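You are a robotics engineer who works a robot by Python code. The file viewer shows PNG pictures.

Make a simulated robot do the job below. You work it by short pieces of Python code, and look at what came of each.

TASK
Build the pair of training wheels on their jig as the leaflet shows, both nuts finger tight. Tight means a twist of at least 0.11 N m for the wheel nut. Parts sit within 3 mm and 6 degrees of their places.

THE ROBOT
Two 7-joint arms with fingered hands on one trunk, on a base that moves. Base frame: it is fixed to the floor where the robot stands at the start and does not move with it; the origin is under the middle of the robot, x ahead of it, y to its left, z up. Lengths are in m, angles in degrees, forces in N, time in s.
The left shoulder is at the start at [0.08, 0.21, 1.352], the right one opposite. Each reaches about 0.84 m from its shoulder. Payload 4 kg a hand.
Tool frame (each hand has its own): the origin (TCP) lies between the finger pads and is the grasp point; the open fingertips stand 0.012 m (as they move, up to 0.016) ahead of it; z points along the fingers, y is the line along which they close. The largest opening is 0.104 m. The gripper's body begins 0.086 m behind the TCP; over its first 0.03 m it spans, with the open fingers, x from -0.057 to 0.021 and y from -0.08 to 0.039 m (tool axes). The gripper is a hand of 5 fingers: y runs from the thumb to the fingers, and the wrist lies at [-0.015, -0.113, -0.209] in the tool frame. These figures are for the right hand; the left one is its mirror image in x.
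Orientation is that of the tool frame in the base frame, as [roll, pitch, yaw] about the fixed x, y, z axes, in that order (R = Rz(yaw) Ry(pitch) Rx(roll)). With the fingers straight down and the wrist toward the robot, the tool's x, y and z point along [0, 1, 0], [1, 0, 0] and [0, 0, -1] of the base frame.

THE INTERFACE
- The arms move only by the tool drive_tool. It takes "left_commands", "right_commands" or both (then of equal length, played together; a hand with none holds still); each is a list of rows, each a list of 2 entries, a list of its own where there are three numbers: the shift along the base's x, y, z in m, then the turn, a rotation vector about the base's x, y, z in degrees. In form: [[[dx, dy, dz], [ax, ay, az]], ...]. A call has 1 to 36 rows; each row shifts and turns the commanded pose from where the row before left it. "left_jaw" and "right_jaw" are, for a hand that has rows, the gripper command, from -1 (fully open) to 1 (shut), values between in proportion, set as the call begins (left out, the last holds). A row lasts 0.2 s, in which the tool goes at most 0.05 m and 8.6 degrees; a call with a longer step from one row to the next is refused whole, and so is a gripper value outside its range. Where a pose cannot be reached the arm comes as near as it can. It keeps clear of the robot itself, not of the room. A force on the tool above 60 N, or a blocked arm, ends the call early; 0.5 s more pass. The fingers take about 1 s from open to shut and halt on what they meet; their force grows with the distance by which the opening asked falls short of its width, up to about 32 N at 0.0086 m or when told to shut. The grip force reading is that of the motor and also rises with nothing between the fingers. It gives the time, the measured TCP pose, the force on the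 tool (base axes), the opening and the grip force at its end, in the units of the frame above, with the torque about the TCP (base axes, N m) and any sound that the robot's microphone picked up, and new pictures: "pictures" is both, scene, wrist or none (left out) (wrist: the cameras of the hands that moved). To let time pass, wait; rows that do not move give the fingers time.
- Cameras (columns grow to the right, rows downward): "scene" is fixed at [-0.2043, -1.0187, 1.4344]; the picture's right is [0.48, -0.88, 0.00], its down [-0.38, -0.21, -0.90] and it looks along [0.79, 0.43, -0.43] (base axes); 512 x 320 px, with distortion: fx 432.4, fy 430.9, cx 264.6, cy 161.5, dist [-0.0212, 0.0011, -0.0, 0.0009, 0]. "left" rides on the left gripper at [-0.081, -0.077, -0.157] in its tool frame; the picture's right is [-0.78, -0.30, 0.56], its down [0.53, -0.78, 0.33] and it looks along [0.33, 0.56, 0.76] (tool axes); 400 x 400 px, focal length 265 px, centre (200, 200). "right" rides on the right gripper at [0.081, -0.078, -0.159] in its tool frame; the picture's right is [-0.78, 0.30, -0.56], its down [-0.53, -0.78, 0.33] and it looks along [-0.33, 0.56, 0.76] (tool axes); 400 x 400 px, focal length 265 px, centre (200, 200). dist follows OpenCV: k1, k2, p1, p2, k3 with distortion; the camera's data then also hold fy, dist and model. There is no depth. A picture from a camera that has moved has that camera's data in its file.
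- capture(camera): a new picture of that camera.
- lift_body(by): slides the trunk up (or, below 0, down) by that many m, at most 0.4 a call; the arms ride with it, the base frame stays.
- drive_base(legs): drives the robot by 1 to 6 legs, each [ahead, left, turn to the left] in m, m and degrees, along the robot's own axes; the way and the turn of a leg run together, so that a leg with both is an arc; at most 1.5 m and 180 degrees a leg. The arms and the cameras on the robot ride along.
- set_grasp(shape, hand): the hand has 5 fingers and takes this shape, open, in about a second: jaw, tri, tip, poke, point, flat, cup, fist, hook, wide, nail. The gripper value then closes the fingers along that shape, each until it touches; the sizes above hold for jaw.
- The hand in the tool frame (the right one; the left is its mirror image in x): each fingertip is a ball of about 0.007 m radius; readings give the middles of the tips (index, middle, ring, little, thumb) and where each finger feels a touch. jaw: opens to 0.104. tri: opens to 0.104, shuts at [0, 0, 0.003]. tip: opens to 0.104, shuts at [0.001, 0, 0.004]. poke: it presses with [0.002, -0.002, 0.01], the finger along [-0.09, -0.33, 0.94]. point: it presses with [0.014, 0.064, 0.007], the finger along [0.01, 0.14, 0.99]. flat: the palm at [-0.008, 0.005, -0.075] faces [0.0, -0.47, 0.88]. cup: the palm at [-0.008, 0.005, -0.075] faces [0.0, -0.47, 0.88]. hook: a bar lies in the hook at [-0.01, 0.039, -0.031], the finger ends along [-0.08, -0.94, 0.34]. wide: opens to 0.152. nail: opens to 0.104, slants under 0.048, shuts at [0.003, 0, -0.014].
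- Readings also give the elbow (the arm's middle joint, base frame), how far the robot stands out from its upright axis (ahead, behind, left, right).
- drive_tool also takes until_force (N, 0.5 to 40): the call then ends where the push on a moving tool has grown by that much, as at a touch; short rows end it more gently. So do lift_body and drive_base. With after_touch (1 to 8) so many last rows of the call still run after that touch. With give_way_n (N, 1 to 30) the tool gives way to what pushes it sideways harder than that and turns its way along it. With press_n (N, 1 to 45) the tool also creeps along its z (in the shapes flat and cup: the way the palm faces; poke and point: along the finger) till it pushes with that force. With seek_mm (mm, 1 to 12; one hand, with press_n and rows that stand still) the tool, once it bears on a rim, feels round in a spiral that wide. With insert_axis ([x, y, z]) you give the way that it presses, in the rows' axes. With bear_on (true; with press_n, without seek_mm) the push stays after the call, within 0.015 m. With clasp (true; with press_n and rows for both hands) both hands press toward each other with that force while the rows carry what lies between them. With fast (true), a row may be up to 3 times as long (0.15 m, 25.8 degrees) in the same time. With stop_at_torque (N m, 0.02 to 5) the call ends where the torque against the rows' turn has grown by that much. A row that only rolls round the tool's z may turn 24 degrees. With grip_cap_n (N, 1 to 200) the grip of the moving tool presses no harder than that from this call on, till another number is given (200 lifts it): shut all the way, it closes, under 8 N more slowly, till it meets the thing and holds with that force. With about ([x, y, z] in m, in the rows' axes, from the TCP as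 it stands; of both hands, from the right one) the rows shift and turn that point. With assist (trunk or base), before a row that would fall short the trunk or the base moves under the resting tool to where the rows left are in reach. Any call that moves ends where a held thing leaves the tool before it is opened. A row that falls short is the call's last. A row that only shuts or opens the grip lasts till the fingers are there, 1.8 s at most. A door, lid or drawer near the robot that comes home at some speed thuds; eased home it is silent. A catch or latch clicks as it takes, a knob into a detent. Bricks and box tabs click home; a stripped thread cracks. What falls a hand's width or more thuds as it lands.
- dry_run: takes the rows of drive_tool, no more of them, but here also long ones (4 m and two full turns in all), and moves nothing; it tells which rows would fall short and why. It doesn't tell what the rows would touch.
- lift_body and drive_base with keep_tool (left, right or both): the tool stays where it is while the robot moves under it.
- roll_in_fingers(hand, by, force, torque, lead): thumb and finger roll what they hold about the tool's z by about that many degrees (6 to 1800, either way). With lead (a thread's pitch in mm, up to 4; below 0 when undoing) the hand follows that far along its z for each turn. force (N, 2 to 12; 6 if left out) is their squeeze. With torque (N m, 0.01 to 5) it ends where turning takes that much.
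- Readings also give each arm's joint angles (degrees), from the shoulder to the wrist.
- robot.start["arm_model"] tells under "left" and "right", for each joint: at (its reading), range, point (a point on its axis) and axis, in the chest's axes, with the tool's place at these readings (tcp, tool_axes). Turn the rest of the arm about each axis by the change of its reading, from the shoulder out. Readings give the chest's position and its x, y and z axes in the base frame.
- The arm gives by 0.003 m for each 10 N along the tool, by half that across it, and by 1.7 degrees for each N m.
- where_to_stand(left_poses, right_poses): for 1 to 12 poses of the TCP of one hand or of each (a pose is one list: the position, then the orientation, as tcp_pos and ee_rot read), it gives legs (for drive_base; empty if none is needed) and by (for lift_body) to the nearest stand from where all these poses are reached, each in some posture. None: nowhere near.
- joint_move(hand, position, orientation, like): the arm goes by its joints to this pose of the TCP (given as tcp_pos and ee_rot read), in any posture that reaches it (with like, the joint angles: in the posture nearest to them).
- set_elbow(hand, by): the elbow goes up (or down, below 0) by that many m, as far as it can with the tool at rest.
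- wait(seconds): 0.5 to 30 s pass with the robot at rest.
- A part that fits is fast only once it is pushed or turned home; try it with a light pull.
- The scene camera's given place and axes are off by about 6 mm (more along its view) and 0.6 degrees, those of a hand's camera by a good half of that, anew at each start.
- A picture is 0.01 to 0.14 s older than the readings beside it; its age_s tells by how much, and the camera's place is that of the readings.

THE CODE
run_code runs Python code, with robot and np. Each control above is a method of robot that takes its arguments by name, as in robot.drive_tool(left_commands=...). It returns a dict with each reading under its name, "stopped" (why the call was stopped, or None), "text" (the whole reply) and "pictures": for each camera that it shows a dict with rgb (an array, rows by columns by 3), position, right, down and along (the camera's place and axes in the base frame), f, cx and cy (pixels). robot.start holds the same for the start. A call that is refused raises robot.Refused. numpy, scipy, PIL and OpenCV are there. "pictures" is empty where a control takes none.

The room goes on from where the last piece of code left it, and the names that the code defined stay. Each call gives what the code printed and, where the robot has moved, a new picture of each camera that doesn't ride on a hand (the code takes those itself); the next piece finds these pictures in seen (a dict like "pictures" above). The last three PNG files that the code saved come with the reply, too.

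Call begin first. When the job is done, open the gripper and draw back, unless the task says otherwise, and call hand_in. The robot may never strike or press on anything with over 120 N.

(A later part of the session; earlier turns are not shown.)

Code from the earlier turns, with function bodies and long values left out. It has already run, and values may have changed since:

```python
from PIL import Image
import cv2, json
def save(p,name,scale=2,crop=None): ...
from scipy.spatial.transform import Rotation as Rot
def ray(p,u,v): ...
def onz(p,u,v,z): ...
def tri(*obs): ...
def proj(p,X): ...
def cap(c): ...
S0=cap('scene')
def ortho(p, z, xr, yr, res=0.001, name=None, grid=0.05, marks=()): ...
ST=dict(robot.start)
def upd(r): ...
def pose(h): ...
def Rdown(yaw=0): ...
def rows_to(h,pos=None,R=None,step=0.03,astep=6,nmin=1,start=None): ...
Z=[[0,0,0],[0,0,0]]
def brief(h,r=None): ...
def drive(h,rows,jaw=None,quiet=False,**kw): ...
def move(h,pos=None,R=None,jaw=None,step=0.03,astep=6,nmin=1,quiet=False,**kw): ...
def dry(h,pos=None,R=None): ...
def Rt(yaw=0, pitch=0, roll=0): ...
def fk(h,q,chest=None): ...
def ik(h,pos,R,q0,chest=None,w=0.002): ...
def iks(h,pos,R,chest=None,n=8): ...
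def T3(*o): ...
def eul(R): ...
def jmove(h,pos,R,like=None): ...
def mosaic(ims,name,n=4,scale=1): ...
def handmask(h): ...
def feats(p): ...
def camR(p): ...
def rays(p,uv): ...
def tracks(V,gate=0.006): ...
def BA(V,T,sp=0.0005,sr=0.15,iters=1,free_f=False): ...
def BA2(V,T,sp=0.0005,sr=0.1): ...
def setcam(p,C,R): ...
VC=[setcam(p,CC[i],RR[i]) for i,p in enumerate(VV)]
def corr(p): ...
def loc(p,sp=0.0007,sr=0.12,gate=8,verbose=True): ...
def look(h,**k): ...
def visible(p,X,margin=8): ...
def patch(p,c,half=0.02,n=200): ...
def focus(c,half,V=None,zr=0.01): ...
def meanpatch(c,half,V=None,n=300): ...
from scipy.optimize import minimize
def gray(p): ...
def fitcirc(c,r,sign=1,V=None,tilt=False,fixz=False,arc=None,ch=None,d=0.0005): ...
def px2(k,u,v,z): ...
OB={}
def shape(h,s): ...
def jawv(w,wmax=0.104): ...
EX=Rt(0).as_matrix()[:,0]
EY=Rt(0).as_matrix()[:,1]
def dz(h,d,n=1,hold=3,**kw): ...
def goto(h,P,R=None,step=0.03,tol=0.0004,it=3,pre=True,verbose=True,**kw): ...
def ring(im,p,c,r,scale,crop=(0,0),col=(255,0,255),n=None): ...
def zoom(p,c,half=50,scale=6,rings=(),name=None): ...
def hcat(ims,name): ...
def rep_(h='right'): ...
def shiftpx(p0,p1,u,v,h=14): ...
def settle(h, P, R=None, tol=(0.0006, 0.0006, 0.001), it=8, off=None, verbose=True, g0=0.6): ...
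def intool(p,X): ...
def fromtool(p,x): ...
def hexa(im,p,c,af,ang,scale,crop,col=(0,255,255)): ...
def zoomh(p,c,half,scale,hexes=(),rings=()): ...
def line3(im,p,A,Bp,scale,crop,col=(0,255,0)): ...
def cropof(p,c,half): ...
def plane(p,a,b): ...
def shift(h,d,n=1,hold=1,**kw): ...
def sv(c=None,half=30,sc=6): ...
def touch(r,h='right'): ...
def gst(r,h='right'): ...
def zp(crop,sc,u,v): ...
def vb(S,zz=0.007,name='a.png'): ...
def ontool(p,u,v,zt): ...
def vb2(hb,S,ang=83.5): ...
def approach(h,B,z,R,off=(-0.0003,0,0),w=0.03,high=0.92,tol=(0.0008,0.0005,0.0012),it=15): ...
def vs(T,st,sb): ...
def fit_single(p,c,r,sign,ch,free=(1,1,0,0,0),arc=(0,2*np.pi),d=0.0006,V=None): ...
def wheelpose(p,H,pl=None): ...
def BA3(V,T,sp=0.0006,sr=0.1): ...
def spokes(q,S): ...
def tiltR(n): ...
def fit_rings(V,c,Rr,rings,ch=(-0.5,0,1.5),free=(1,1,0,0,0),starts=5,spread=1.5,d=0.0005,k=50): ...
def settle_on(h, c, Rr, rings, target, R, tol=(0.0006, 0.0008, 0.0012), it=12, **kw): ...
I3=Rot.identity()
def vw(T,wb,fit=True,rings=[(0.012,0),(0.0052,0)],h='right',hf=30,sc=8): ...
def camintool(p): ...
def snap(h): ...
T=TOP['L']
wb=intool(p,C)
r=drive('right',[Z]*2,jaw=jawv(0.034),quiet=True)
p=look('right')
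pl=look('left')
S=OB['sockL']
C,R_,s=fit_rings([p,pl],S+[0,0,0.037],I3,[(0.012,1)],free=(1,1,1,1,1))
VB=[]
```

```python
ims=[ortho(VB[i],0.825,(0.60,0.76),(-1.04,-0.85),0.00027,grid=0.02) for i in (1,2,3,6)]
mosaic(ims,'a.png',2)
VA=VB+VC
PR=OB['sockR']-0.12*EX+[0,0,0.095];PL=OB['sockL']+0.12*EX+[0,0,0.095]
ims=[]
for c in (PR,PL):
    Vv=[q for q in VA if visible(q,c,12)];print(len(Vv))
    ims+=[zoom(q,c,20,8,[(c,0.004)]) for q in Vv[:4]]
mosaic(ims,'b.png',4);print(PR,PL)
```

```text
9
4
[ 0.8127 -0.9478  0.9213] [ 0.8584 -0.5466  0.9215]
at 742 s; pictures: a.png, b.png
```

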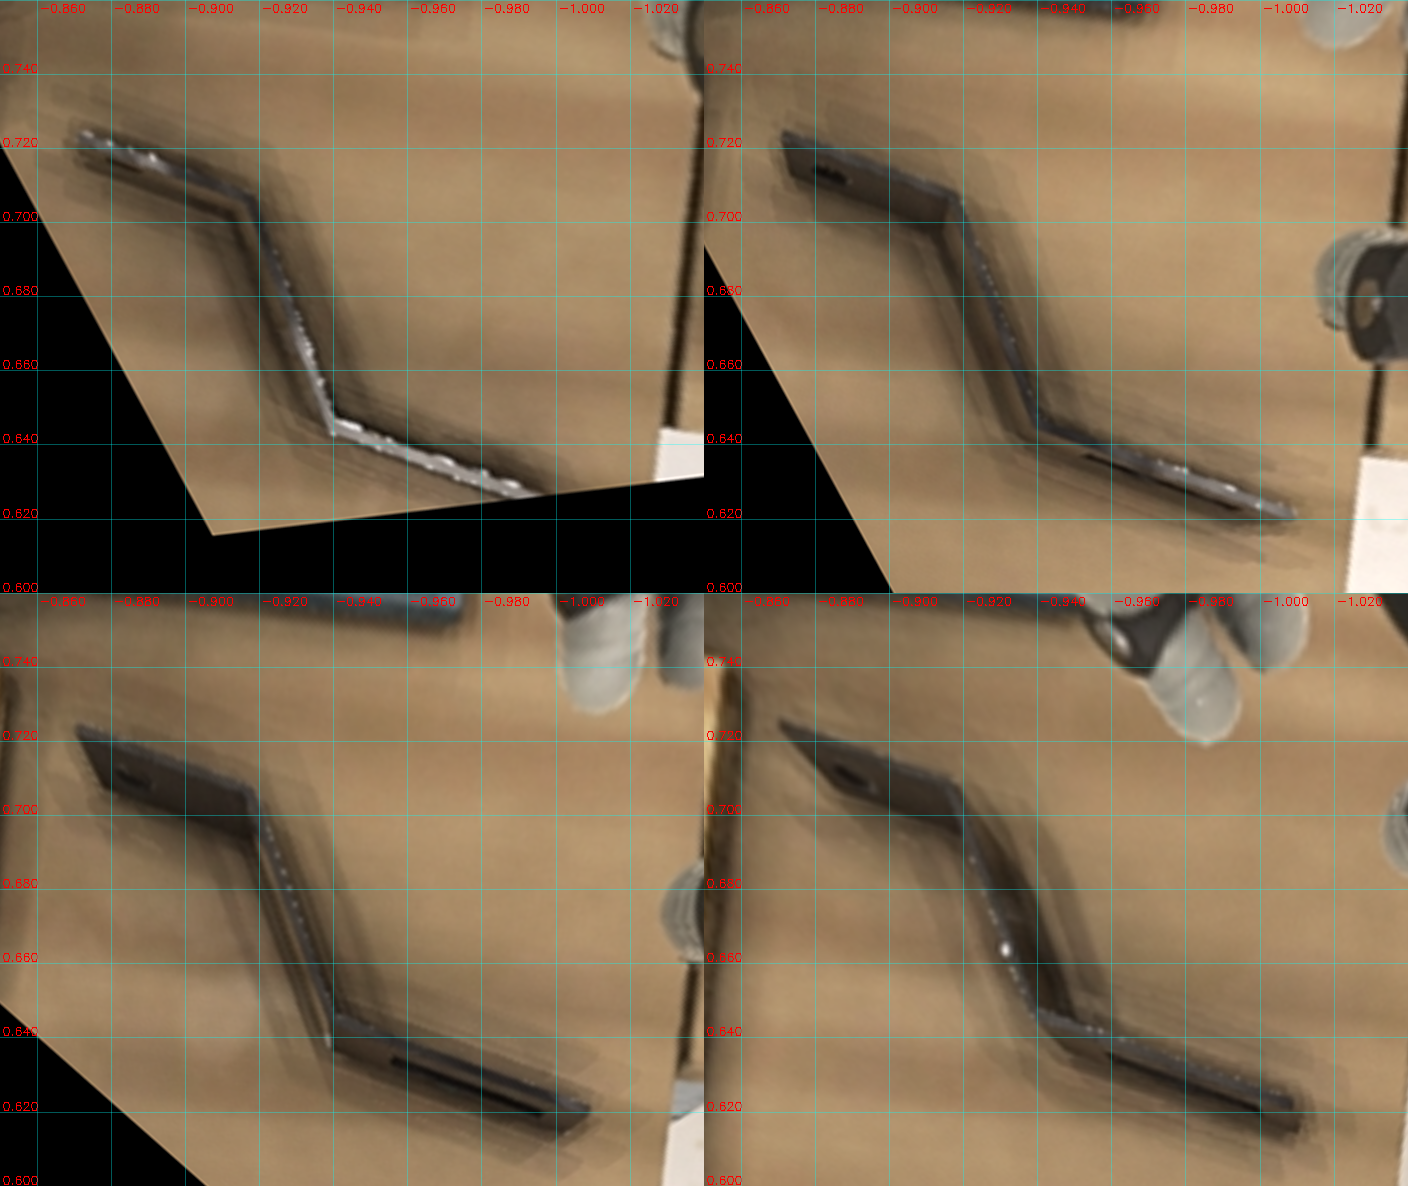

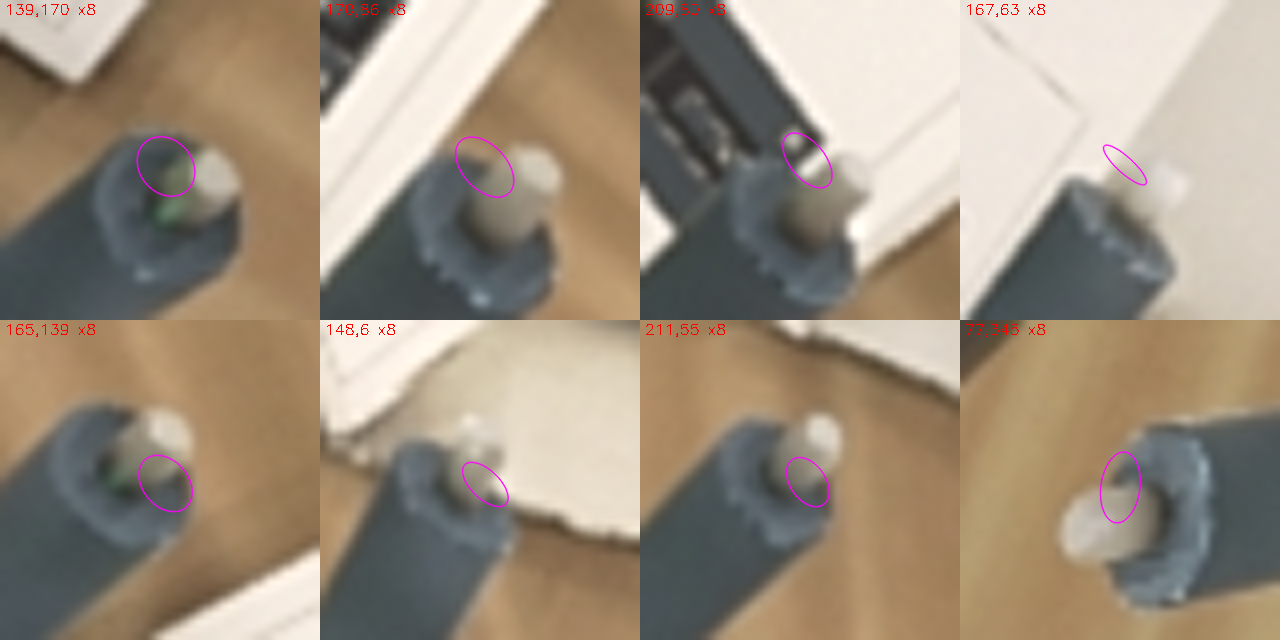

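```python
VRp=[q for q in VA if visible(q,PR,12)][:4];VLp=[q for q in VA if visible(q,PL,12)][:4]
cR=[(139,170),(170,35),(209,30),(167,63)];cL=[(165,139),(148,6),(211,55),(77,345)]
def t4(Vv,cs,px): 
    X,e=tri(*[(q,*zp(c,8,*u)) for q,c,u in zip(Vv,cs,px)]);print(X,np.round(np.array(e)*1000,1));return X
PINR=t4(VRp,cR,[(214,172),(216,168),(210,175),(210,177)]);POSTR=t4(VRp,cR,[(168,205),(163,232),(155,232),(158,228)])
PINL=t4(VLp,cL,[(170,110),(160,112),(183,113),(118,215)]);POSTL=t4(VLp,cL,[(120,155),(133,178),(135,162),(198,197)])
print((POSTR-OB['sockR'])@np.c_[EX,EY],(POSTL-OB['sockL'])@np.c_[EX,EY])
def opx(u,v): return np.array([0.76-v*0.00027,-0.85-u*0.00027,0.825])
b0,b1,b2,b3=opx(78,135),opx(255,200),opx(334,425),opx(1296-704,514)
a=((b1-b0)+(b3-b2));a/=np.linalg.norm(a);nn=np.cross([0,0,-1],a)*1.0
print(b0,b1,b2,b3,a,nn);print([( np.round((b-b0)@a*1000,1),np.round((b-b0)@nn*1000,1)) for b in (b1,b2,b3)])
def rect(p,o,u,v,ur,vr,res=0.0002):
    U,Vv=np.meshgrid(np.arange(*ur,res),np.arange(*vr,res));P=o+U[...,None]*u+Vv[...,None]*v
    uv=proj(p,P).astype(np.float32);im=cv2.remap(np.ascontiguousarray(p['rgb']),uv[...,0],uv[...,1],cv2.INTER_CUBIC)
    im=np.clip(im.astype(float)*1.5,0,255).astype(np.uint8)
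    for k in np.arange(0,ur[1],0.01):
        c=int((k-ur[0])/res);cv2.line(im,(c,0),(c,10),(255,0,0),1);cv2.putText(im,'%d'%round(k*1000),(c,22),0,0.35,(255,0,0),1)
    for k in (0,0.0125,0.025):
        c=int((k-vr[0])/res);cv2.line(im,(0,c),(10,c),(255,0,0),1)
    return im
dn=np.array([0,0,-1.0]);rows=[]
for q in [VB[4],VC[10],S0]:
    rows.append(np.hstack([rect(q,b0+0.0015*nn,a,dn,(-0.01,0.06),(-0.008,0.033)),rect(q,b0+((b2-b0)@nn+0.0015)*nn,a,dn,(0.075,0.175),(-0.008,0.033))]))
Image.fromarray(np.vstack(rows)).save('a.png')
```

```text
[ 0.7973 -0.9347  0.9545] [ 8.5 19.8 15.2 28.9]
[ 0.7973 -0.9339  0.9451] [ 8.9 20.2 15.5 29.1]
[ 0.8586 -0.5415  0.926 ] [0.7 1.  0.3 0.1]
[ 0.859  -0.5417  0.9136] [0.1 0.1 0.1 0.3]
[-0.108  -0.0169] [ 0.125 -0.   ]
[ 0.7236 -0.8711  0.825 ] [ 0.706  -0.9188  0.825 ] [ 0.6452 -0.9402  0.825 ] [ 0.6212 -1.0098  0.825 ] [-0.3337 -0.9427  0.    ] [-0.9427  0.3337  0.    ]
[(np.float64(50.9), np.float64(0.6)), (np.float64(91.3), np.float64(50.7)), (np.float64(165.0), np.float64(50.1))]
at 742 s; pictures: a.png
```

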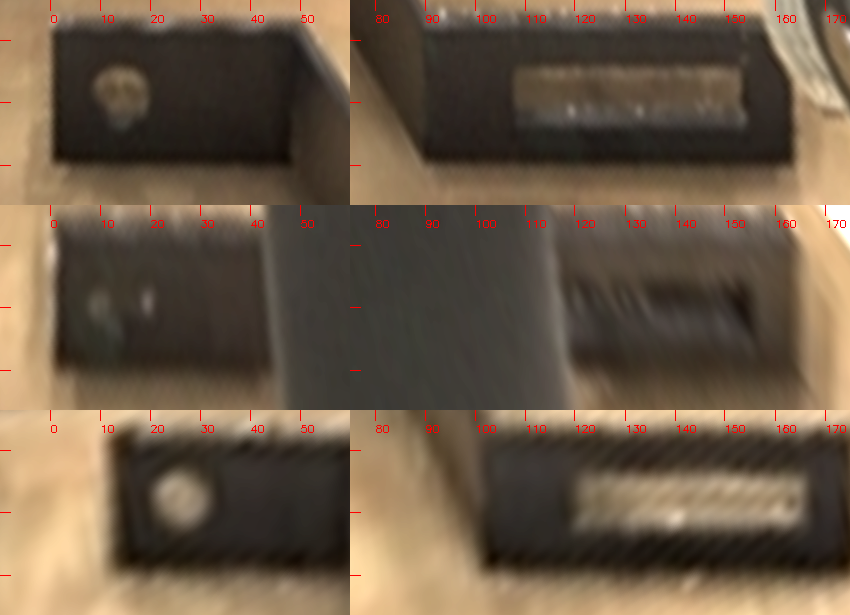

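```python
cR=[cropof(q,PR,20) for q in VRp];print(cR)
PINR=t4(VRp,cR,[(214,172),(216,168),(210,175),(210,177)]);POSTR=t4(VRp,cR,[(168,205),(163,232),(155,232),(158,228)]);print((POSTR-OB['sockR'])@np.c_[EX,EY])
# bracket frame: x=a (hole->slot), z=n (up when mounted), y=n x a ; origin hole centre, mid-plane
BW=0.013;BT_=0.002
PROF=np.array([(-0.014,0),(0.036,0),(0.076,0.05),(0.150,0.05)])
def offprof(s):
    k=np.tan(np.arctan2(0.05,0.04)/2)
    return PROF+np.array([(0,s),(-s*k,s),(-s*k,s),(0,s)])
def bwire():
    L=[]
    for s in (-BT_,BT_):
        pr=offprof(s)
        L.append(np.array([(a_,-BW,n_) for a_,n_ in pr]+[(a_,BW,n_) for a_,n_ in pr[::-1]]+[(pr[0][0],-BW,pr[0][1])]))
    th=np.linspace(0,2*np.pi,25)
    L.append(np.c_[0.0056*np.cos(th),0.0056*np.sin(th),0*th+BT_])
    L.append(np.array([(0.094,-.006,.052),(0.14,-.006,.052),(0.14,.006,.052),(0.094,.006,.052),(0.094,-.006,.052)]))
    return L
def bdraw(p,BP,half=100,scale=3,c=None,name=None,gain=1.0,extra=()):
    o,R=BP;c=o+R.apply([0.065,0,0.025]) if c is None else c
    im=zoom(p,c,half,scale,extra);cr=cropof(p,c,half)
    if gain!=1: im=np.clip(255*(im/255.)**(1/gain),0,255).astype(np.uint8)
    for i,l in enumerate(bwire()):
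        uv=(proj(p,o+R.apply(l))-cr+0.5)*scale-0.5
        cv2.polylines(im,[np.round(uv*8).astype(np.int32)],False,(0,255,0) if i else (255,128,0),1,cv2.LINE_AA,3)
    if name: Image.fromarray(im).save(name)
    return im
def bfaces():
    lo,hi=offprof(-BT_),offprof(BT_);F=[]
    for i in range(3):
        F.append(np.array([(*[q[0]],y,q[1]) for q in (lo[i],lo[i+1],hi[i],hi[i+1]) for y in (-BW,BW)]))
    return F
BF=bfaces();th_=np.linspace(0,2*np.pi,16,endpoint=False)
BH=[[np.c_[0.0056*np.cos(th_),0.0056*np.sin(th_),0*th_+s] for s in (-BT_,BT_)],[np.array([(0.094,-.006,.05+s),(0.14,-.006,.05+s),(0.14,.006,.05+s),(0.094,.006,.05+s)]) for s in (-BT_,BT_)]]
def bmask(p,BP,cr,size,ss=4):
    o,R=BP;M=R.as_matrix();m=np.zeros((size[1]*ss,size[0]*ss),np.uint8)
    def P_(X): return (((proj(p,o+X@M.T)-cr+0.5)*ss-0.5)).astype(np.float32)
    for i in (0,2,1):
        cv2.fillConvexPoly(m,np.round(cv2.convexHull(P_(BF[i]))*16).astype(np.int32),255,8,4)
        if i==2:
            for h in BH:
                ar,I=cv2.intersectConvexConvex(cv2.convexHull(P_(h[0])),cv2.convexHull(P_(h[1])))
                if ar>1 and I is not None: cv2.fillConvexPoly(m,np.round(I*16).astype(np.int32),0,8,4)
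    return cv2.resize(m,size,interpolation=cv2.INTER_AREA).astype(np.float32)/255
def bfit(V,BP,free=(1,1,1,1,1,1),thr=None,iters=2,ign=None):
    o,R=BP;D=[]
    for j,p in enumerate(V):
        uv=proj(p,o+R.apply(np.vstack(BF)));lo=np.clip(uv.min(0)-12,0,399).astype(int);hi=np.clip(uv.max(0)+12,0,400).astype(int)
        im=p['rgb'][lo[1]:hi[1],lo[0]:hi[0]].astype(np.float32);g=im.max(2)
        t=thr or 100
        d=np.clip((t-g)/30,-1,1)
        d[(np.abs(im[...,0]-im[...,2])<14)&(g>t)&(g<200)]*=0.3
        if ign and ign[j] is not None: d=d*(ign[j][lo[1]:hi[1],lo[0]:hi[0]]>0)
        D.append((p,lo,tuple(int(x) for x in hi-lo),d))
    fr=np.array(free,bool);c=o+R.apply([0.06,0,0.025])
    def un(x):
        y=np.zeros(6);y[fr]=x;dR=Rot.from_rotvec(y[3:],degrees=True);return c+y[:3]/1000+dR.apply(o-c),dR*R
    def cost(x):
        B_=un(x);return -sum((bmask(p,B_,lo,sz)*d).sum() for p,lo,sz,d in D)
    x=np.zeros(fr.sum())
    for k in range(iters):
        x=minimize(cost,x,method='Nelder-Mead',options=dict(initial_simplex=x+np.vstack([0*x,np.eye(len(x))*(2.0/(k+1))]),xatol=0.03,fatol=0.05,maxfev=700)).x
    print('bfit',np.round(x,2),round(cost(x)));return un(x)
RB=Rot.from_matrix(np.c_[a,np.cross(nn,a),nn]);BP1=(b0+0.0143*a+[0,0,-0.0112],RB)
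Vb=[VB[i] for i in (2,3,4,5,6)]
BP1=bfit(Vb,BP1,free=(1,1,1,0,0,1));print(BP1[0],BP1[1].as_matrix())
mosaic([bdraw(q,BP1,90,2.8) for q in Vb+[VB[1]]],'a.png',3)
```

```text
[array([139, 170]), array([170,  86]), array([209,  80]), array([167,  63])]
[ 0.8138 -0.9533  0.924 ] [0.2 0.7 0.5 1.1]
[ 0.8128 -0.9529  0.913 ] [0.4 0.1 0.5 0.2]
[-0.125   0.0007]
bfit [-1.44  1.23 -0.37 -0.49] -11023
[ 0.7178 -0.8837  0.8134] [[-0.3418  0.     -0.9398]
 [-0.9398 -0.      0.3418]
 [-0.      1.      0.    ]]
at 742 s; pictures: a.png
```

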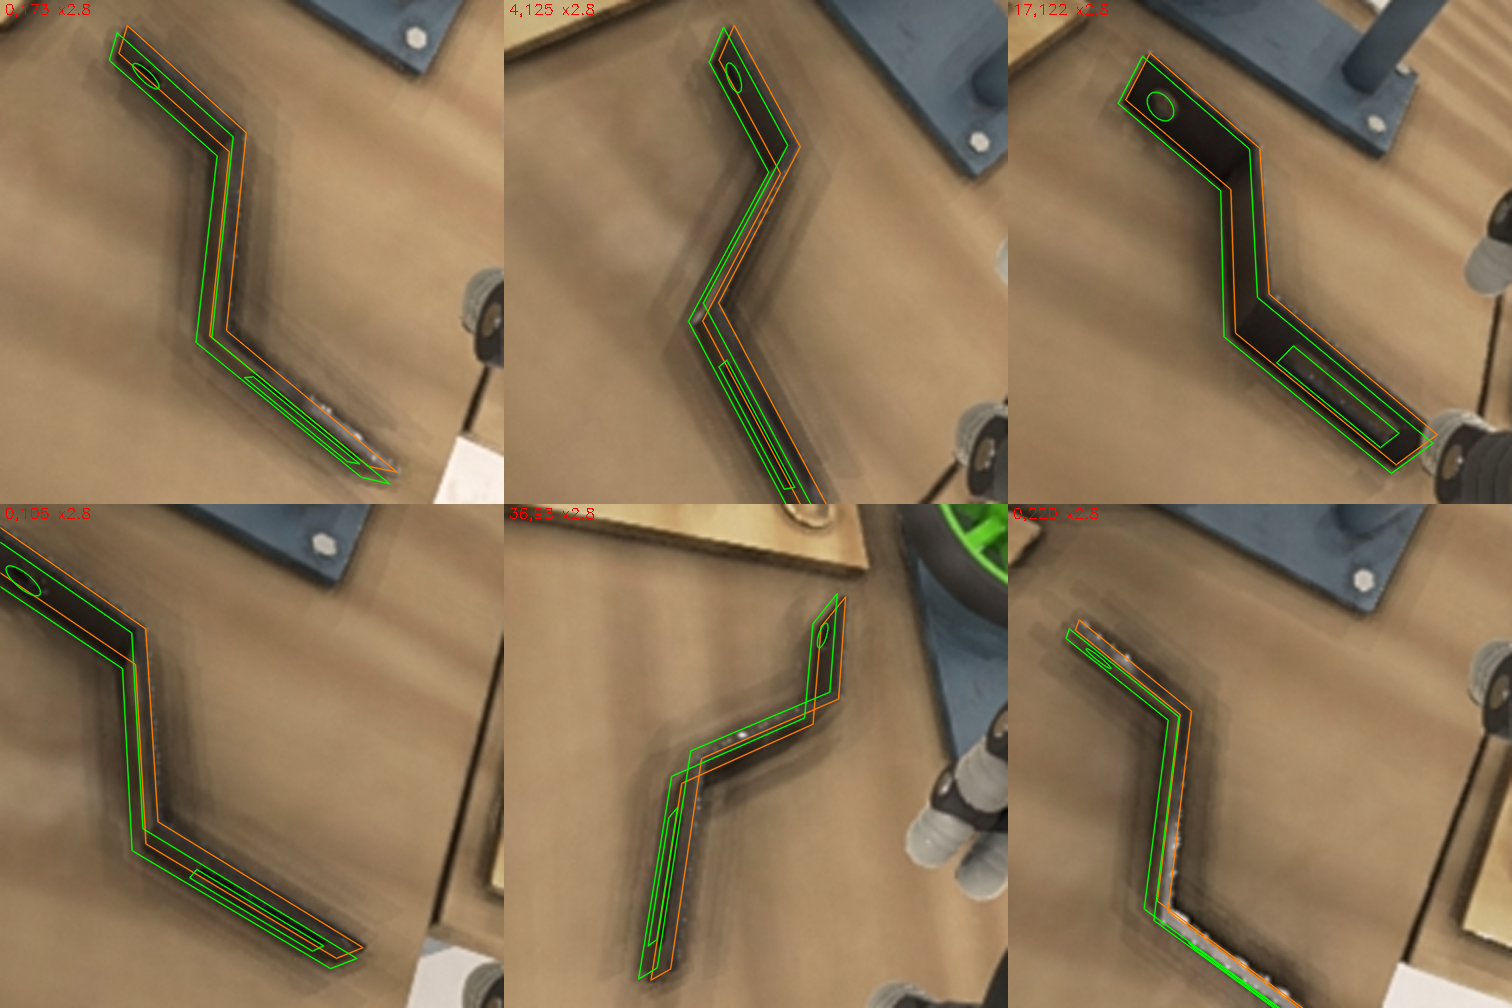

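```python
dN=np.array([0.781,0,-0.625]);zt=np.array([0,-1.,0])
G_R=Rot.from_matrix(np.c_[np.cross(dN,zt),dN,zt]);G_P=np.array([0.057,0.004,0.02625])
def tool_from_b(BP,G=None):
    gp,gr=G or (G_P,G_R);return BP[0]+BP[1].apply(gp),BP[1]*gr
Pg,Rg=tool_from_b(BP1);print(Pg,Rg.as_euler('xyz',degrees=True))
UP=np.array([0,0,1.0])
BL=(OB['sockL']+[0,0,0.039],Rot.from_matrix(np.c_[EX,np.cross(UP,EX),UP]))
BR=(OB['sockR']+[0,0,0.039],Rot.from_matrix(np.c_[-EX,np.cross(UP,-EX),UP]))
Pf,Rf=tool_from_b(BL);print(Pf,Rf.as_matrix())
print('pick');iks('right',Pg,Rg);print('place');iks('right',Pf,Rf,n=12);print(ST['right_joint angles'],ST['robot x, y, heading'])
```

```text
[ 0.6736 -0.9283  0.8174] [-180.        0.       18.6802]
[ 0.8473 -0.6088  0.8917] [[-0.0707  0.0884  0.9936]
 [-0.6208  0.7758 -0.1132]
 [-0.7808 -0.6248  0.    ]]
pick
[  4.  13. -29.  80. -31. -91.  89.] elbow [ 0.3404 -0.9247  1.0004]
[ -73.   43.   98.   80.  102.   57. -116.] elbow [ 0.3517 -0.7076  1.0797]
[106. -35. -91.  80. -69. -64.  67.] elbow [ 0.3357 -0.7403  1.0504]
[ -74.   32.   85.   80.  114.   68. -112.] elbow [ 0.3311 -0.7554  1.04  ]
[-59.  17.  52.  80. -49. -81.  77.] elbow [ 0.3234 -0.8381  1.0057]
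[ 106.  -36.  -90.   80.  110.   63. -113.] elbow [ 0.3376 -0.7352  1.0542]
place
[-22.  31. -39.  50. -47. -22. -49.] elbow [ 0.4295 -0.8803  1.0303]
[-28.  29. -24.  50. -49. -19. -57.] elbow [ 0.4131 -0.8653  1.0244]
[-44.  27.   5.  50. 132.  14. 106.] elbow [ 0.3854 -0.8316  1.0209]
[-73.  53. 101.  50.  49. -17. 116.] elbow [ 0.3669 -0.6768  1.1183]
[25.3, 21.3, 5.1, 88.3, 35.9, -102.4, -73.9] [0.2346, -0.6893, -5.6]
at 742 s; pictures: none, as the robot has not moved
```

```python
move('right',[0.67,-0.95,0.93],Rt(0),quiet=True)
move('right',[Pg[0],Pg[1],0.90],Rg,jaw=jawv(0.026),quiet=True);print(ST['right_joint angles'])
move('right',[Pg[0],Pg[1],0.85],Rg,step=0.015,quiet=True)
p=look('right');bdraw(p,BP1,100,4,name='b.png')
drive('right',rows_to('right',Pg,Rg,step=0.005)+[Z],until_force=3,quiet=True)
p0=settle('right',Pg,Rg,tol=(0.001,0.001,0.001),it=2)
bdraw(p0,BP1,100,4,name='a.png');print(ST['right_fingertips'])
```

```text
[-11.1, 15.1, -10.5, 92.5, -35.2, -102.5, 78.1]
loc right: 3/6 inl, shift mm [0.31 0.15 0.17] rot [-0.03 -0.03  0.05]
settle right [ 0.6739 -0.9267  0.8196] [ 0.2  0.6 -0. ] NOLOC [[1.2, 0.3, 0.5], [0.2, 0.3, -1.9], [-0.3, -1.6, -2.2]]
[[0.0088, 0.0206, 0.0047], [-0.0096, 0.0198, 0.0036], [-0.0243, -0.007, -0.0548], [-0.0361, -0.0083, -0.0628], [-0.0003, -0.021, 0.0029]]
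at 751 s; pictures: scene, b.png, a.png
```

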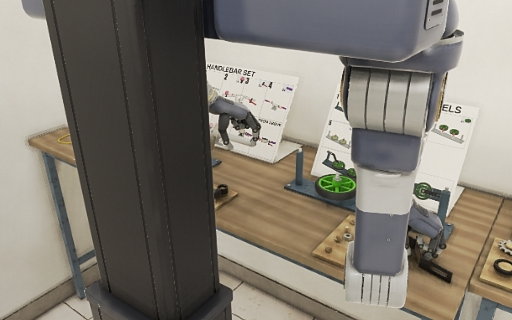

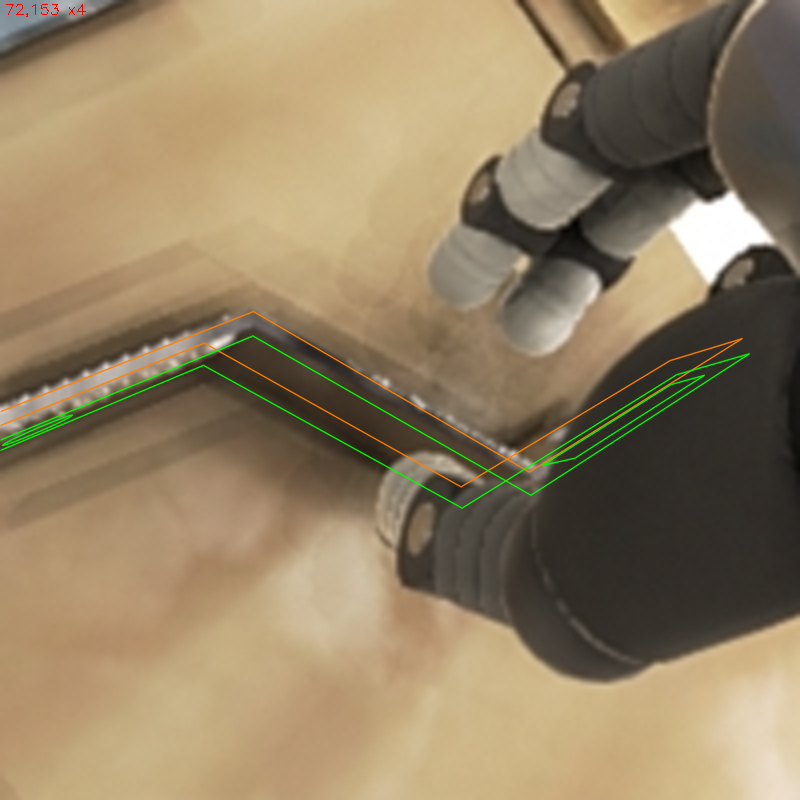

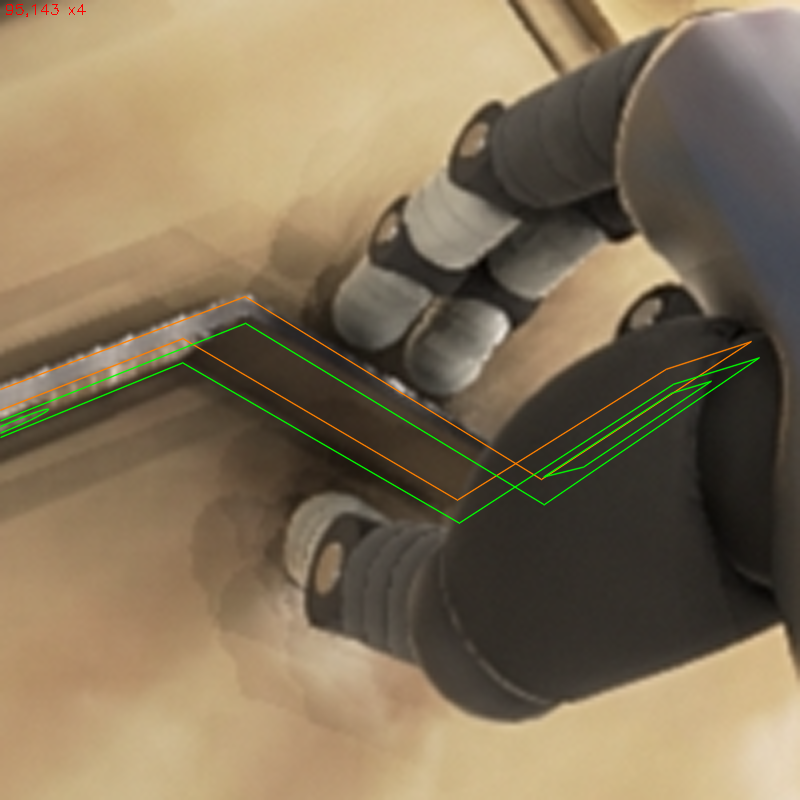

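```python
drive('right',[[[0,-0.0008,-0.002],[0,0,0]],Z],quiet=True)
r=drive('right',[Z]*3,jaw=1,grip_cap_n=7,quiet=True);gst(r)
r=drive('right',[Z]*2,jaw=1,grip_cap_n=22,quiet=True);gst(r)
p1=look('right',verbose=False);Pc,Rc=p1.get('tcpc',p1['tcp']);print(Pc)
BinT=(Rc.inv().apply(BP1[0]-Pc),Rc.inv()*BP1[1])
def bworld(p,BinT):
    Pc,Rc=p.get('tcpc',p['tcp']);return Pc+Rc.apply(BinT[0]),Rc*BinT[1]
r=drive('right',[[[0,0,0.003],[0,0,0]]]*4+[Z]*3,quiet=True);gst(r);print(ST['right_fingertips'],ST['right_moment'])
p=look('right',verbose=False)
hcat([bdraw(p1,BP1,140,2.5),bdraw(p,bworld(p,BinT),140,2.5)],'a.png')
```

```text
t 753.4 open 0.0002 grip 6.9 tips [0.0088, 0.0027, 0.0041] [-0.0001, -0.0087, 0.0023] ['right_touch: [[0.0086, -0.0018, 0.0044], [-0.0084, -0.0006, 0.0029], -, -, [0.0002, -0.0038, 0.0028]]'] ['right_mean force: [0.1, -0.1, 0.18]']
  t 754.3 open 0.0002 grip 22.1 tips [0.0019, 0.0039, 0.0045] [-0.0004, -0.0081, 0.0025] ['right_touch: [[0.0016, 0.0007, 0.0039], [-0.0083, -0.0008, 0.003], -, -, [-0.0012, -0.0025, 0.0029]]'] ['right_mean force: [-0.05, 0.23, -0.18]']
[ 0.6736 -0.9287  0.8149]
  t 755.9 open 0.0002 grip 22.3 tips [0.0097, 0.0039, 0.0041] [0.0004, -0.0081, 0.0026] ['right_touch: [[0.0092, -0.0001, 0.0048], [-0.0061, 0.0003, 0.004], -, -, [0.0011, -0.0029, 0.0029]]'] ['right_mean force: [0.15, -0.18, -0.97]']
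[[0.0097, 0.0039, 0.0041], [-0.0057, 0.0037, 0.0033], [-0.0265, -0.004, -0.0658], [-0.0373, -0.0059, -0.0695], [0.0004, -0.0081, 0.0026]] [-0.03, 0.0, -0.01]
at 756 s; pictures: scene, a.png
```

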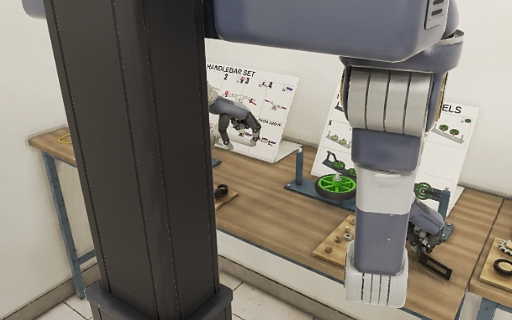

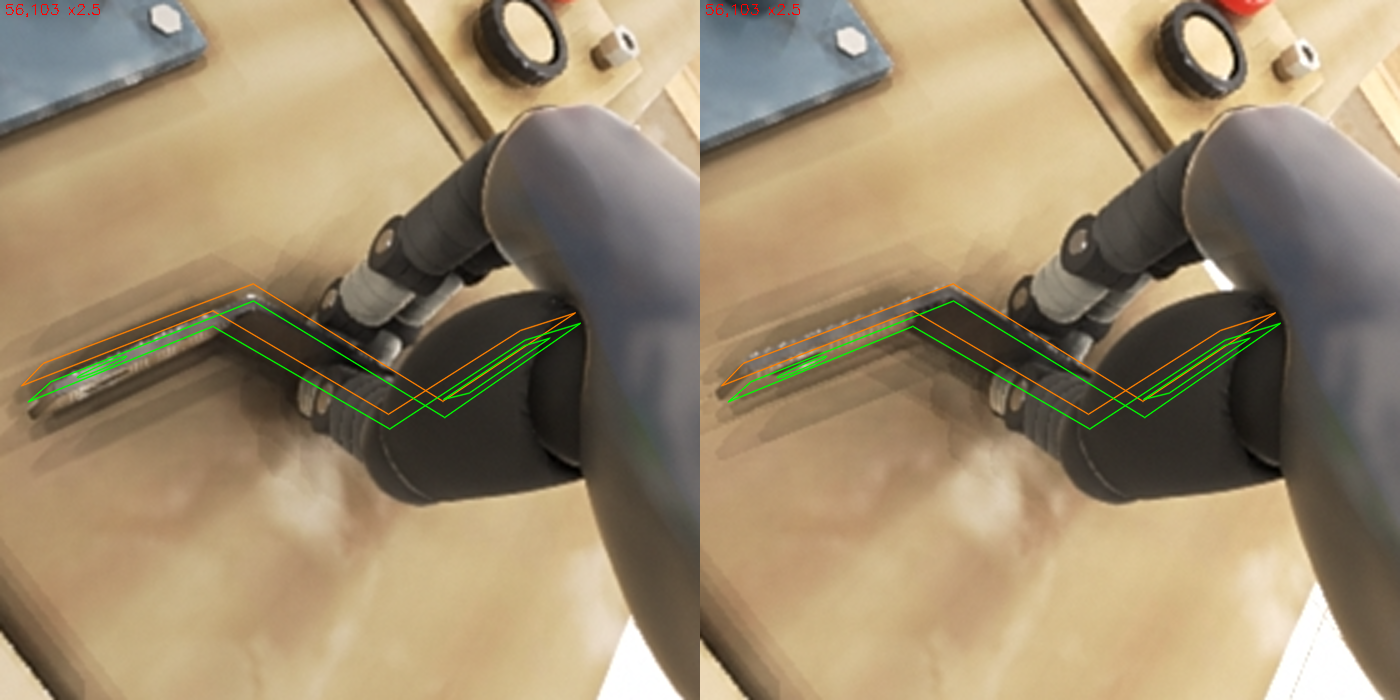

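```python
r=drive('right',[Z]*2,jaw=1,grip_cap_n=14,quiet=True);gst(r)
ims=[]
for k in range(3):
    r=drive('right',[[[0.002,0,0.002],[0,0,0]],[[-0.002,0,-0.002],[0,0,0]]]*3,quiet=True);gst(r);print(ST['right_fingertips'][1])
    p=look('right',verbose=False);ims.append(bdraw(p,bworld(p,BinT),120,2))
hcat(ims,'a.png')
```

```text
t 756.8 open 0.0002 grip 14.8 tips [0.0102, 0.0043, 0.0045] [0.0004, -0.0081, 0.0026] ['right_touch: [[0.0098, 0.0005, 0.004], [-0.0073, 0.0003, 0.0036], -, -, [0.0007, -0.003, 0.0031]]'] ['right_mean force: [-0.02, -0.07, -0.99]']
  t 758.3 open 0.0002 grip 14.0 tips [0.0093, 0.0049, 0.0045] [0.0004, -0.0081, 0.0026] ['right_touch: [[0.0082, -0.0001, 0.0039], [-0.0073, -0.0002, 0.0039], -, -, [0.0018, -0.003, 0.0035]]'] []
[-0.0068, 0.0036, 0.0041]
  t 759.8 open 0.0002 grip 14.3 tips [0.0093, 0.0049, 0.0045] [0.0004, -0.0081, 0.0026] ['right_touch: [[0.0087, 0.0001, 0.0041], [-0.0074, 0.0002, 0.0037], -, -, [0.001, -0.003, 0.0029]]'] []
[-0.0068, 0.0036, 0.0041]
  t 761.3 open 0.0002 grip 13.7 tips [0.0093, 0.0049, 0.0045] [0.0004, -0.0081, 0.0026] ['right_touch: [[0.0088, -0.0003, 0.005], [-0.0072, 0.0, 0.0036], -, -, [0.001, -0.0037, 0.0037]]'] []
[-0.0068, 0.0036, 0.0041]
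at 761 s; pictures: scene, a.png
```

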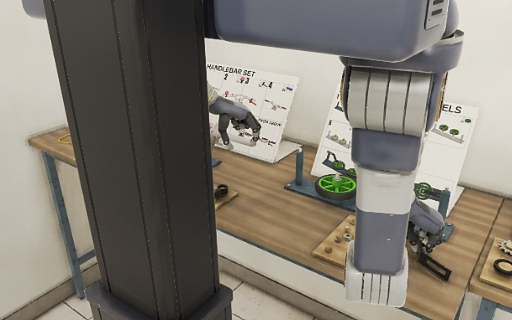

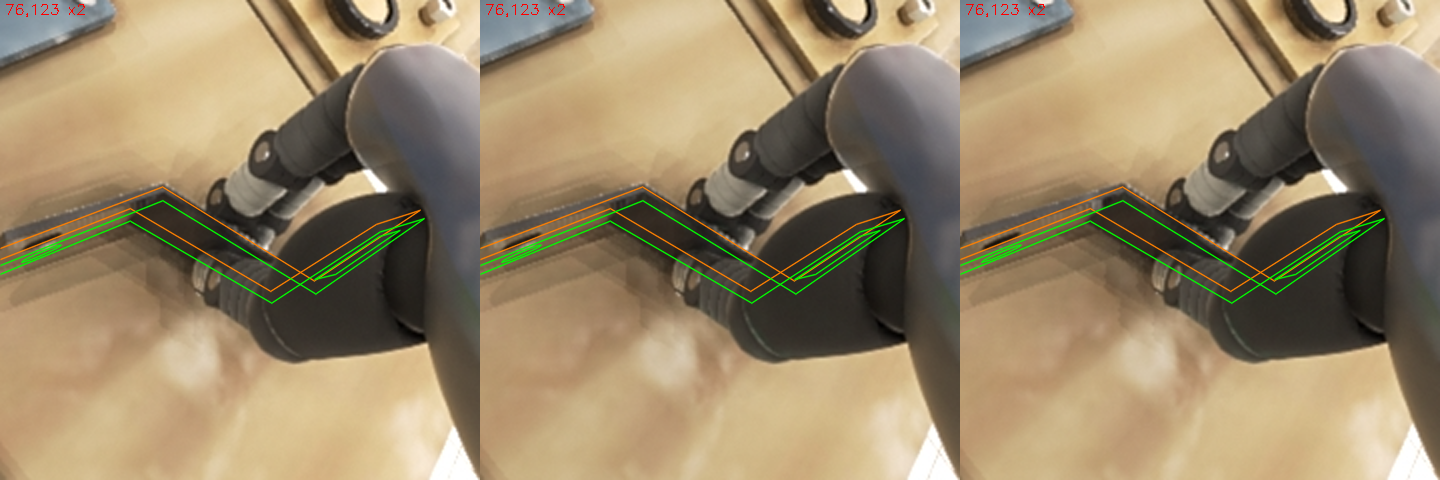

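```python
move('left',[0.68,-0.38,1.06],Rt(-30,0),quiet=True)
r=move('right',[0.67,-0.92,0.90],None,step=0.015,quiet=True)
r=move('right',[0.68,-0.88,0.97],Rt(-20),step=0.015,astep=5,quiet=True);gst(r)
r=move('right',[0.70,-0.82,0.99],Rt(86),step=0.015,astep=5,quiet=True);gst(r);print(ST['right_joint angles'])
dry('right',[0.77,-0.66,1.0],Rf)
```

```text
t 766.5 open 0.0002 grip 13.9 tips [0.0093, 0.0049, 0.0045] [0.0004, -0.0081, 0.0026] ['right_touch: [[0.0098, -0.0001, 0.0043], [-0.0081, -0.0001, 0.0037], -, -, [0.0002, -0.0031, 0.0029]]'] []
  t 771.3 open 0.0002 grip 13.8 tips [0.0093, 0.0049, 0.0045] [0.0019, -0.0078, 0.0034] ['right_touch: [[0.0104, 0.0002, 0.0039], [-0.0067, 0.0006, 0.0044], -, -, [0.0013, -0.0032, 0.0031]]'] []
[6.0, 33.6, -11.3, 86.6, 44.6, -106.3, -62.7]
every row is in reach
right fingertips at the last pose, as now bent (base frame): [[0.774, -0.662, 0.99], [0.774, -0.653, 1.003], [0.705, -0.639, 1.023], [0.702, -0.633, 1.033], [0.772, -0.667, 1.003]]
at 771 s; pictures: scene
```

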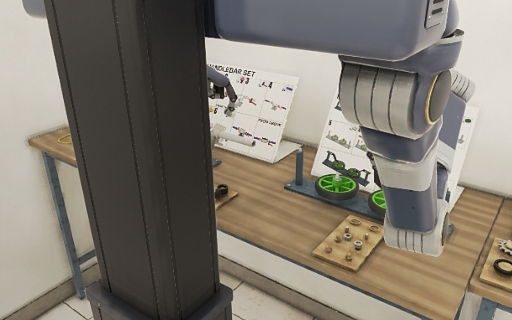

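```python
r=move('right',[0.79,-0.66,0.99],Rf,step=0.012,astep=4);gst(r);print(ST['right_joint angles'],ST['right_elbow'])
p=look('right');pl=look('left')
BP=bworld(p,BinT)
hcat([bdraw(p,BP,200,2,c=np.array(p['position'])+p['along']*0.2),bdraw(pl,BP,200,2,c=np.array(pl['position'])+pl['along']*0.2)],'a.png')
```

```text
right t=776.9 pos [ 0.7908 -0.6581  0.988 ] rot [-90.3, 51.3, -96.9] F [0.3, -0.5, -2.3] M [-0.02, -0.01, 0.01] open 0.0002 grip 14.2
   > right_touch: [[0.0106, 0.0014, 0.0038], [-0.0067, -0.0002, 0.0041], -, -, [0.0006, -0.0036, 0.0042]]
   > right joints allow a turn about the tool's z of: [30.0, -160.0]
  t 776.9 open 0.0002 grip 14.2 tips [0.0105, 0.0051, 0.0048] [0.0016, -0.0069, 0.003] ['right_touch: [[0.0106, 0.0014, 0.0038], [-0.0067, -0.0002, 0.0041], -, -, [0.0006, -0.0036, 0.0042]]'] []
[-7.5, 16.3, -41.1, 87.3, -20.7, -37.4, -88.8] [0.3634, -0.9188, 1.0041]
loc right: 82/120 inl, shift mm [-0.46  0.44 -0.03] rot [0.06 0.03 0.09]
loc left: 115/130 inl, shift mm [-0.05 -0.32  0.31] rot [ 0.01 -0.07 -0.05]
at 777 s; pictures: scene, a.png
```

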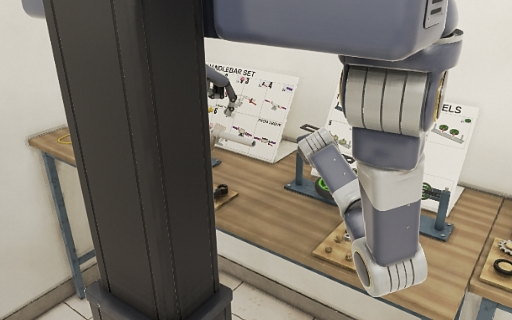

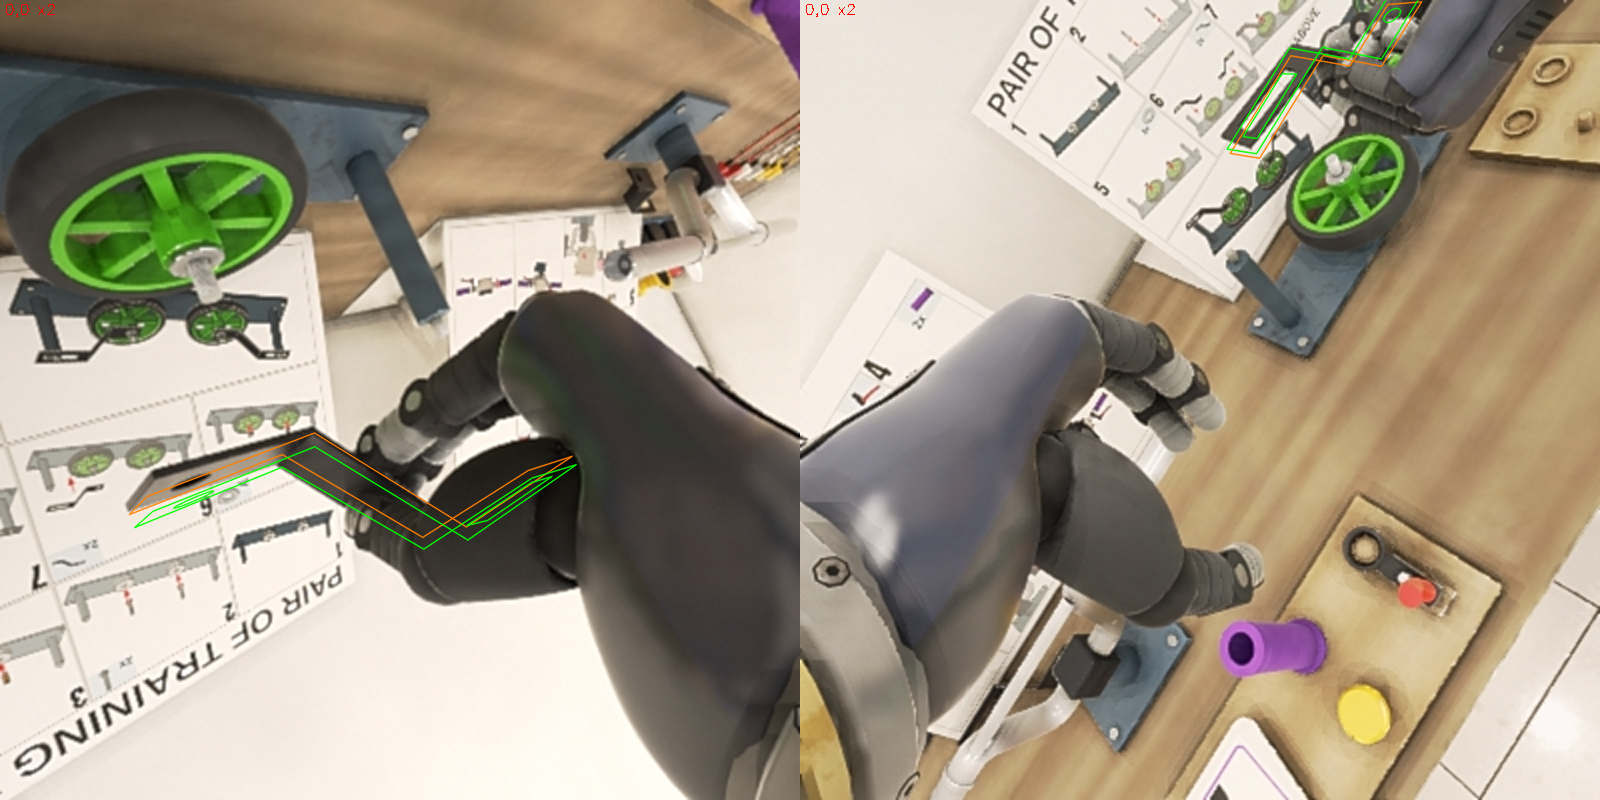

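```python
r=move('right',Pf+[0,0,0.07],Rf,step=0.012,quiet=True);r=move('right',Pf+[0,0,0.04],Rf,step=0.008);gst(r);print(ST['right_joint angles'])
dry('left',[0.86,-0.55,1.05],Rt(-75,-5))
move('left',[0.78,-0.47,1.07],Rt(-60,0),quiet=True)
move('left',[0.86,-0.53,1.04],Rt(-75,-5));print(ST['left_joint angles'])
p=look('right');pl=look('left')
BP=bworld(p,BinT)
hcat([bdraw(p,BP,200,2,c=np.array(p['position'])+p['along']*0.2),bdraw(pl,BP,200,2,c=np.array(pl['position'])+pl['along']*0.2)],'a.png')
```

```text
right t=780.8 pos [ 0.8473 -0.6092  0.9303] rot [-89.9, 51.4, -96.3] F [-0.1, -0.1, -0.2] M [0.0, 0.03, 0.01] open 0.0002 grip 14.5
   > right_touch: [[0.0107, 0.0002, 0.0034], [-0.0071, 0.0002, 0.0041], -, -, [0.002, -0.0029, 0.0038]]
   > right joints allow a turn about the tool's z of: [10.0, -80.0]
  t 780.8 open 0.0002 grip 14.5 tips [0.0105, 0.0051, 0.0048] [0.0019, -0.0083, 0.003] ['right_touch: [[0.0107, 0.0002, 0.0034], [-0.0071, 0.0002, 0.0041], -, -, [0.002, -0.0029, 0.0038]]'] []
[-20.3, 28.9, -36.3, 59.8, -34.1, -26.2, -66.5]
every row is in reach
left fingertips at the last pose, as now bent (base frame): [[0.857, -0.58, 1.044], [0.874, -0.578, 1.044], [0.886, -0.544, 1.106], [0.897, -0.542, 1.113], [0.857, -0.519, 1.05]]
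left t=784.4 pos [ 0.8586 -0.5277  1.0405] rot [-175.1, 0.1, 8.4] F [0.2, -0.2, 0.6] M [-0.03, -0.01, 0.0] open 0.0455 grip 0.1
   > right_touch: [[0.0109, 0.0011, 0.0041], [-0.0073, -0.0002, 0.0047], -, -, [0.0031, -0.0028, 0.0039]]
   > left joints allow a turn about the tool's z of: [30.0, -200.0]
[25.7, 65.7, -35.7, 49.4, 64.7, -96.3, -68.0]
loc right: 23/56 inl, shift mm [-0.6   0.3  -0.93] rot [0.07 0.13 0.04]
loc left: 82/116 inl, shift mm [ 0.65 -0.37 -1.04] rot [ 0.02  0.08 -0.  ]
at 784 s; pictures: scene, a.png
```

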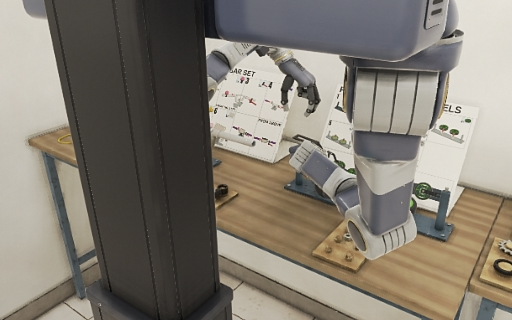

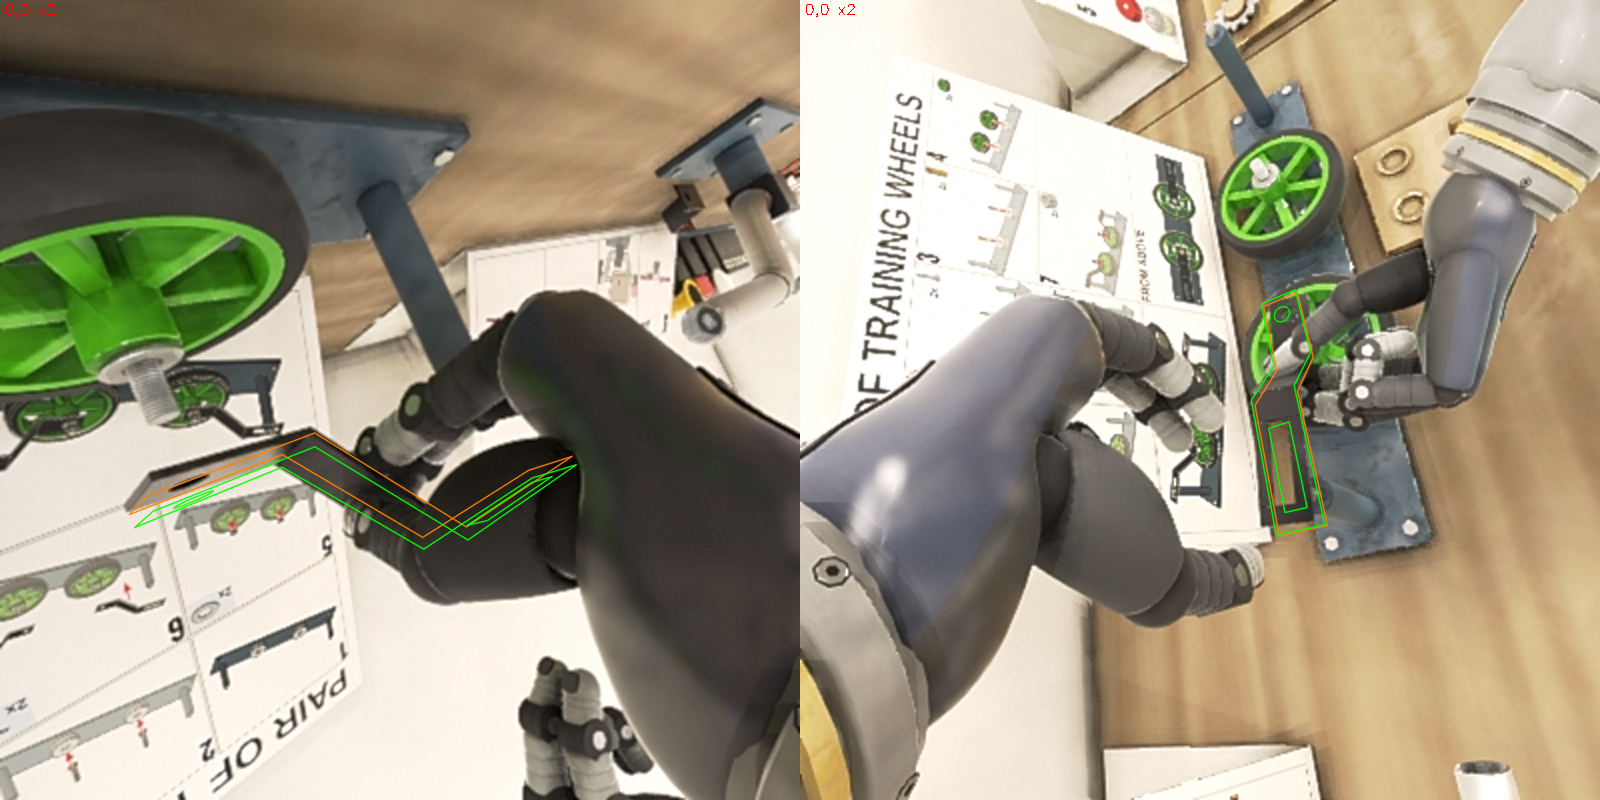

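```python
def crop(p,box,sc,gain=1.5,name=None):
    im=cv2.resize(np.ascontiguousarray(p['rgb'][box[1]:box[3],box[0]:box[2]]),None,fx=sc,fy=sc,interpolation=cv2.INTER_CUBIC)
    im=np.clip(255*(im/255.)**(1/gain),0,255).astype(np.uint8)
    cv2.putText(im,'%d,%d x%g'%(box[0],box[1],sc),(4,14),0,0.5,(255,0,0),1)
    if name: Image.fromarray(im).save(name)
    return im
crop(p,(50,170,210,290),8,name='a.png');crop(pl,(205,135,285,275),8,name='b.png');
```

```text
at 784 s; pictures: a.png, b.png
```

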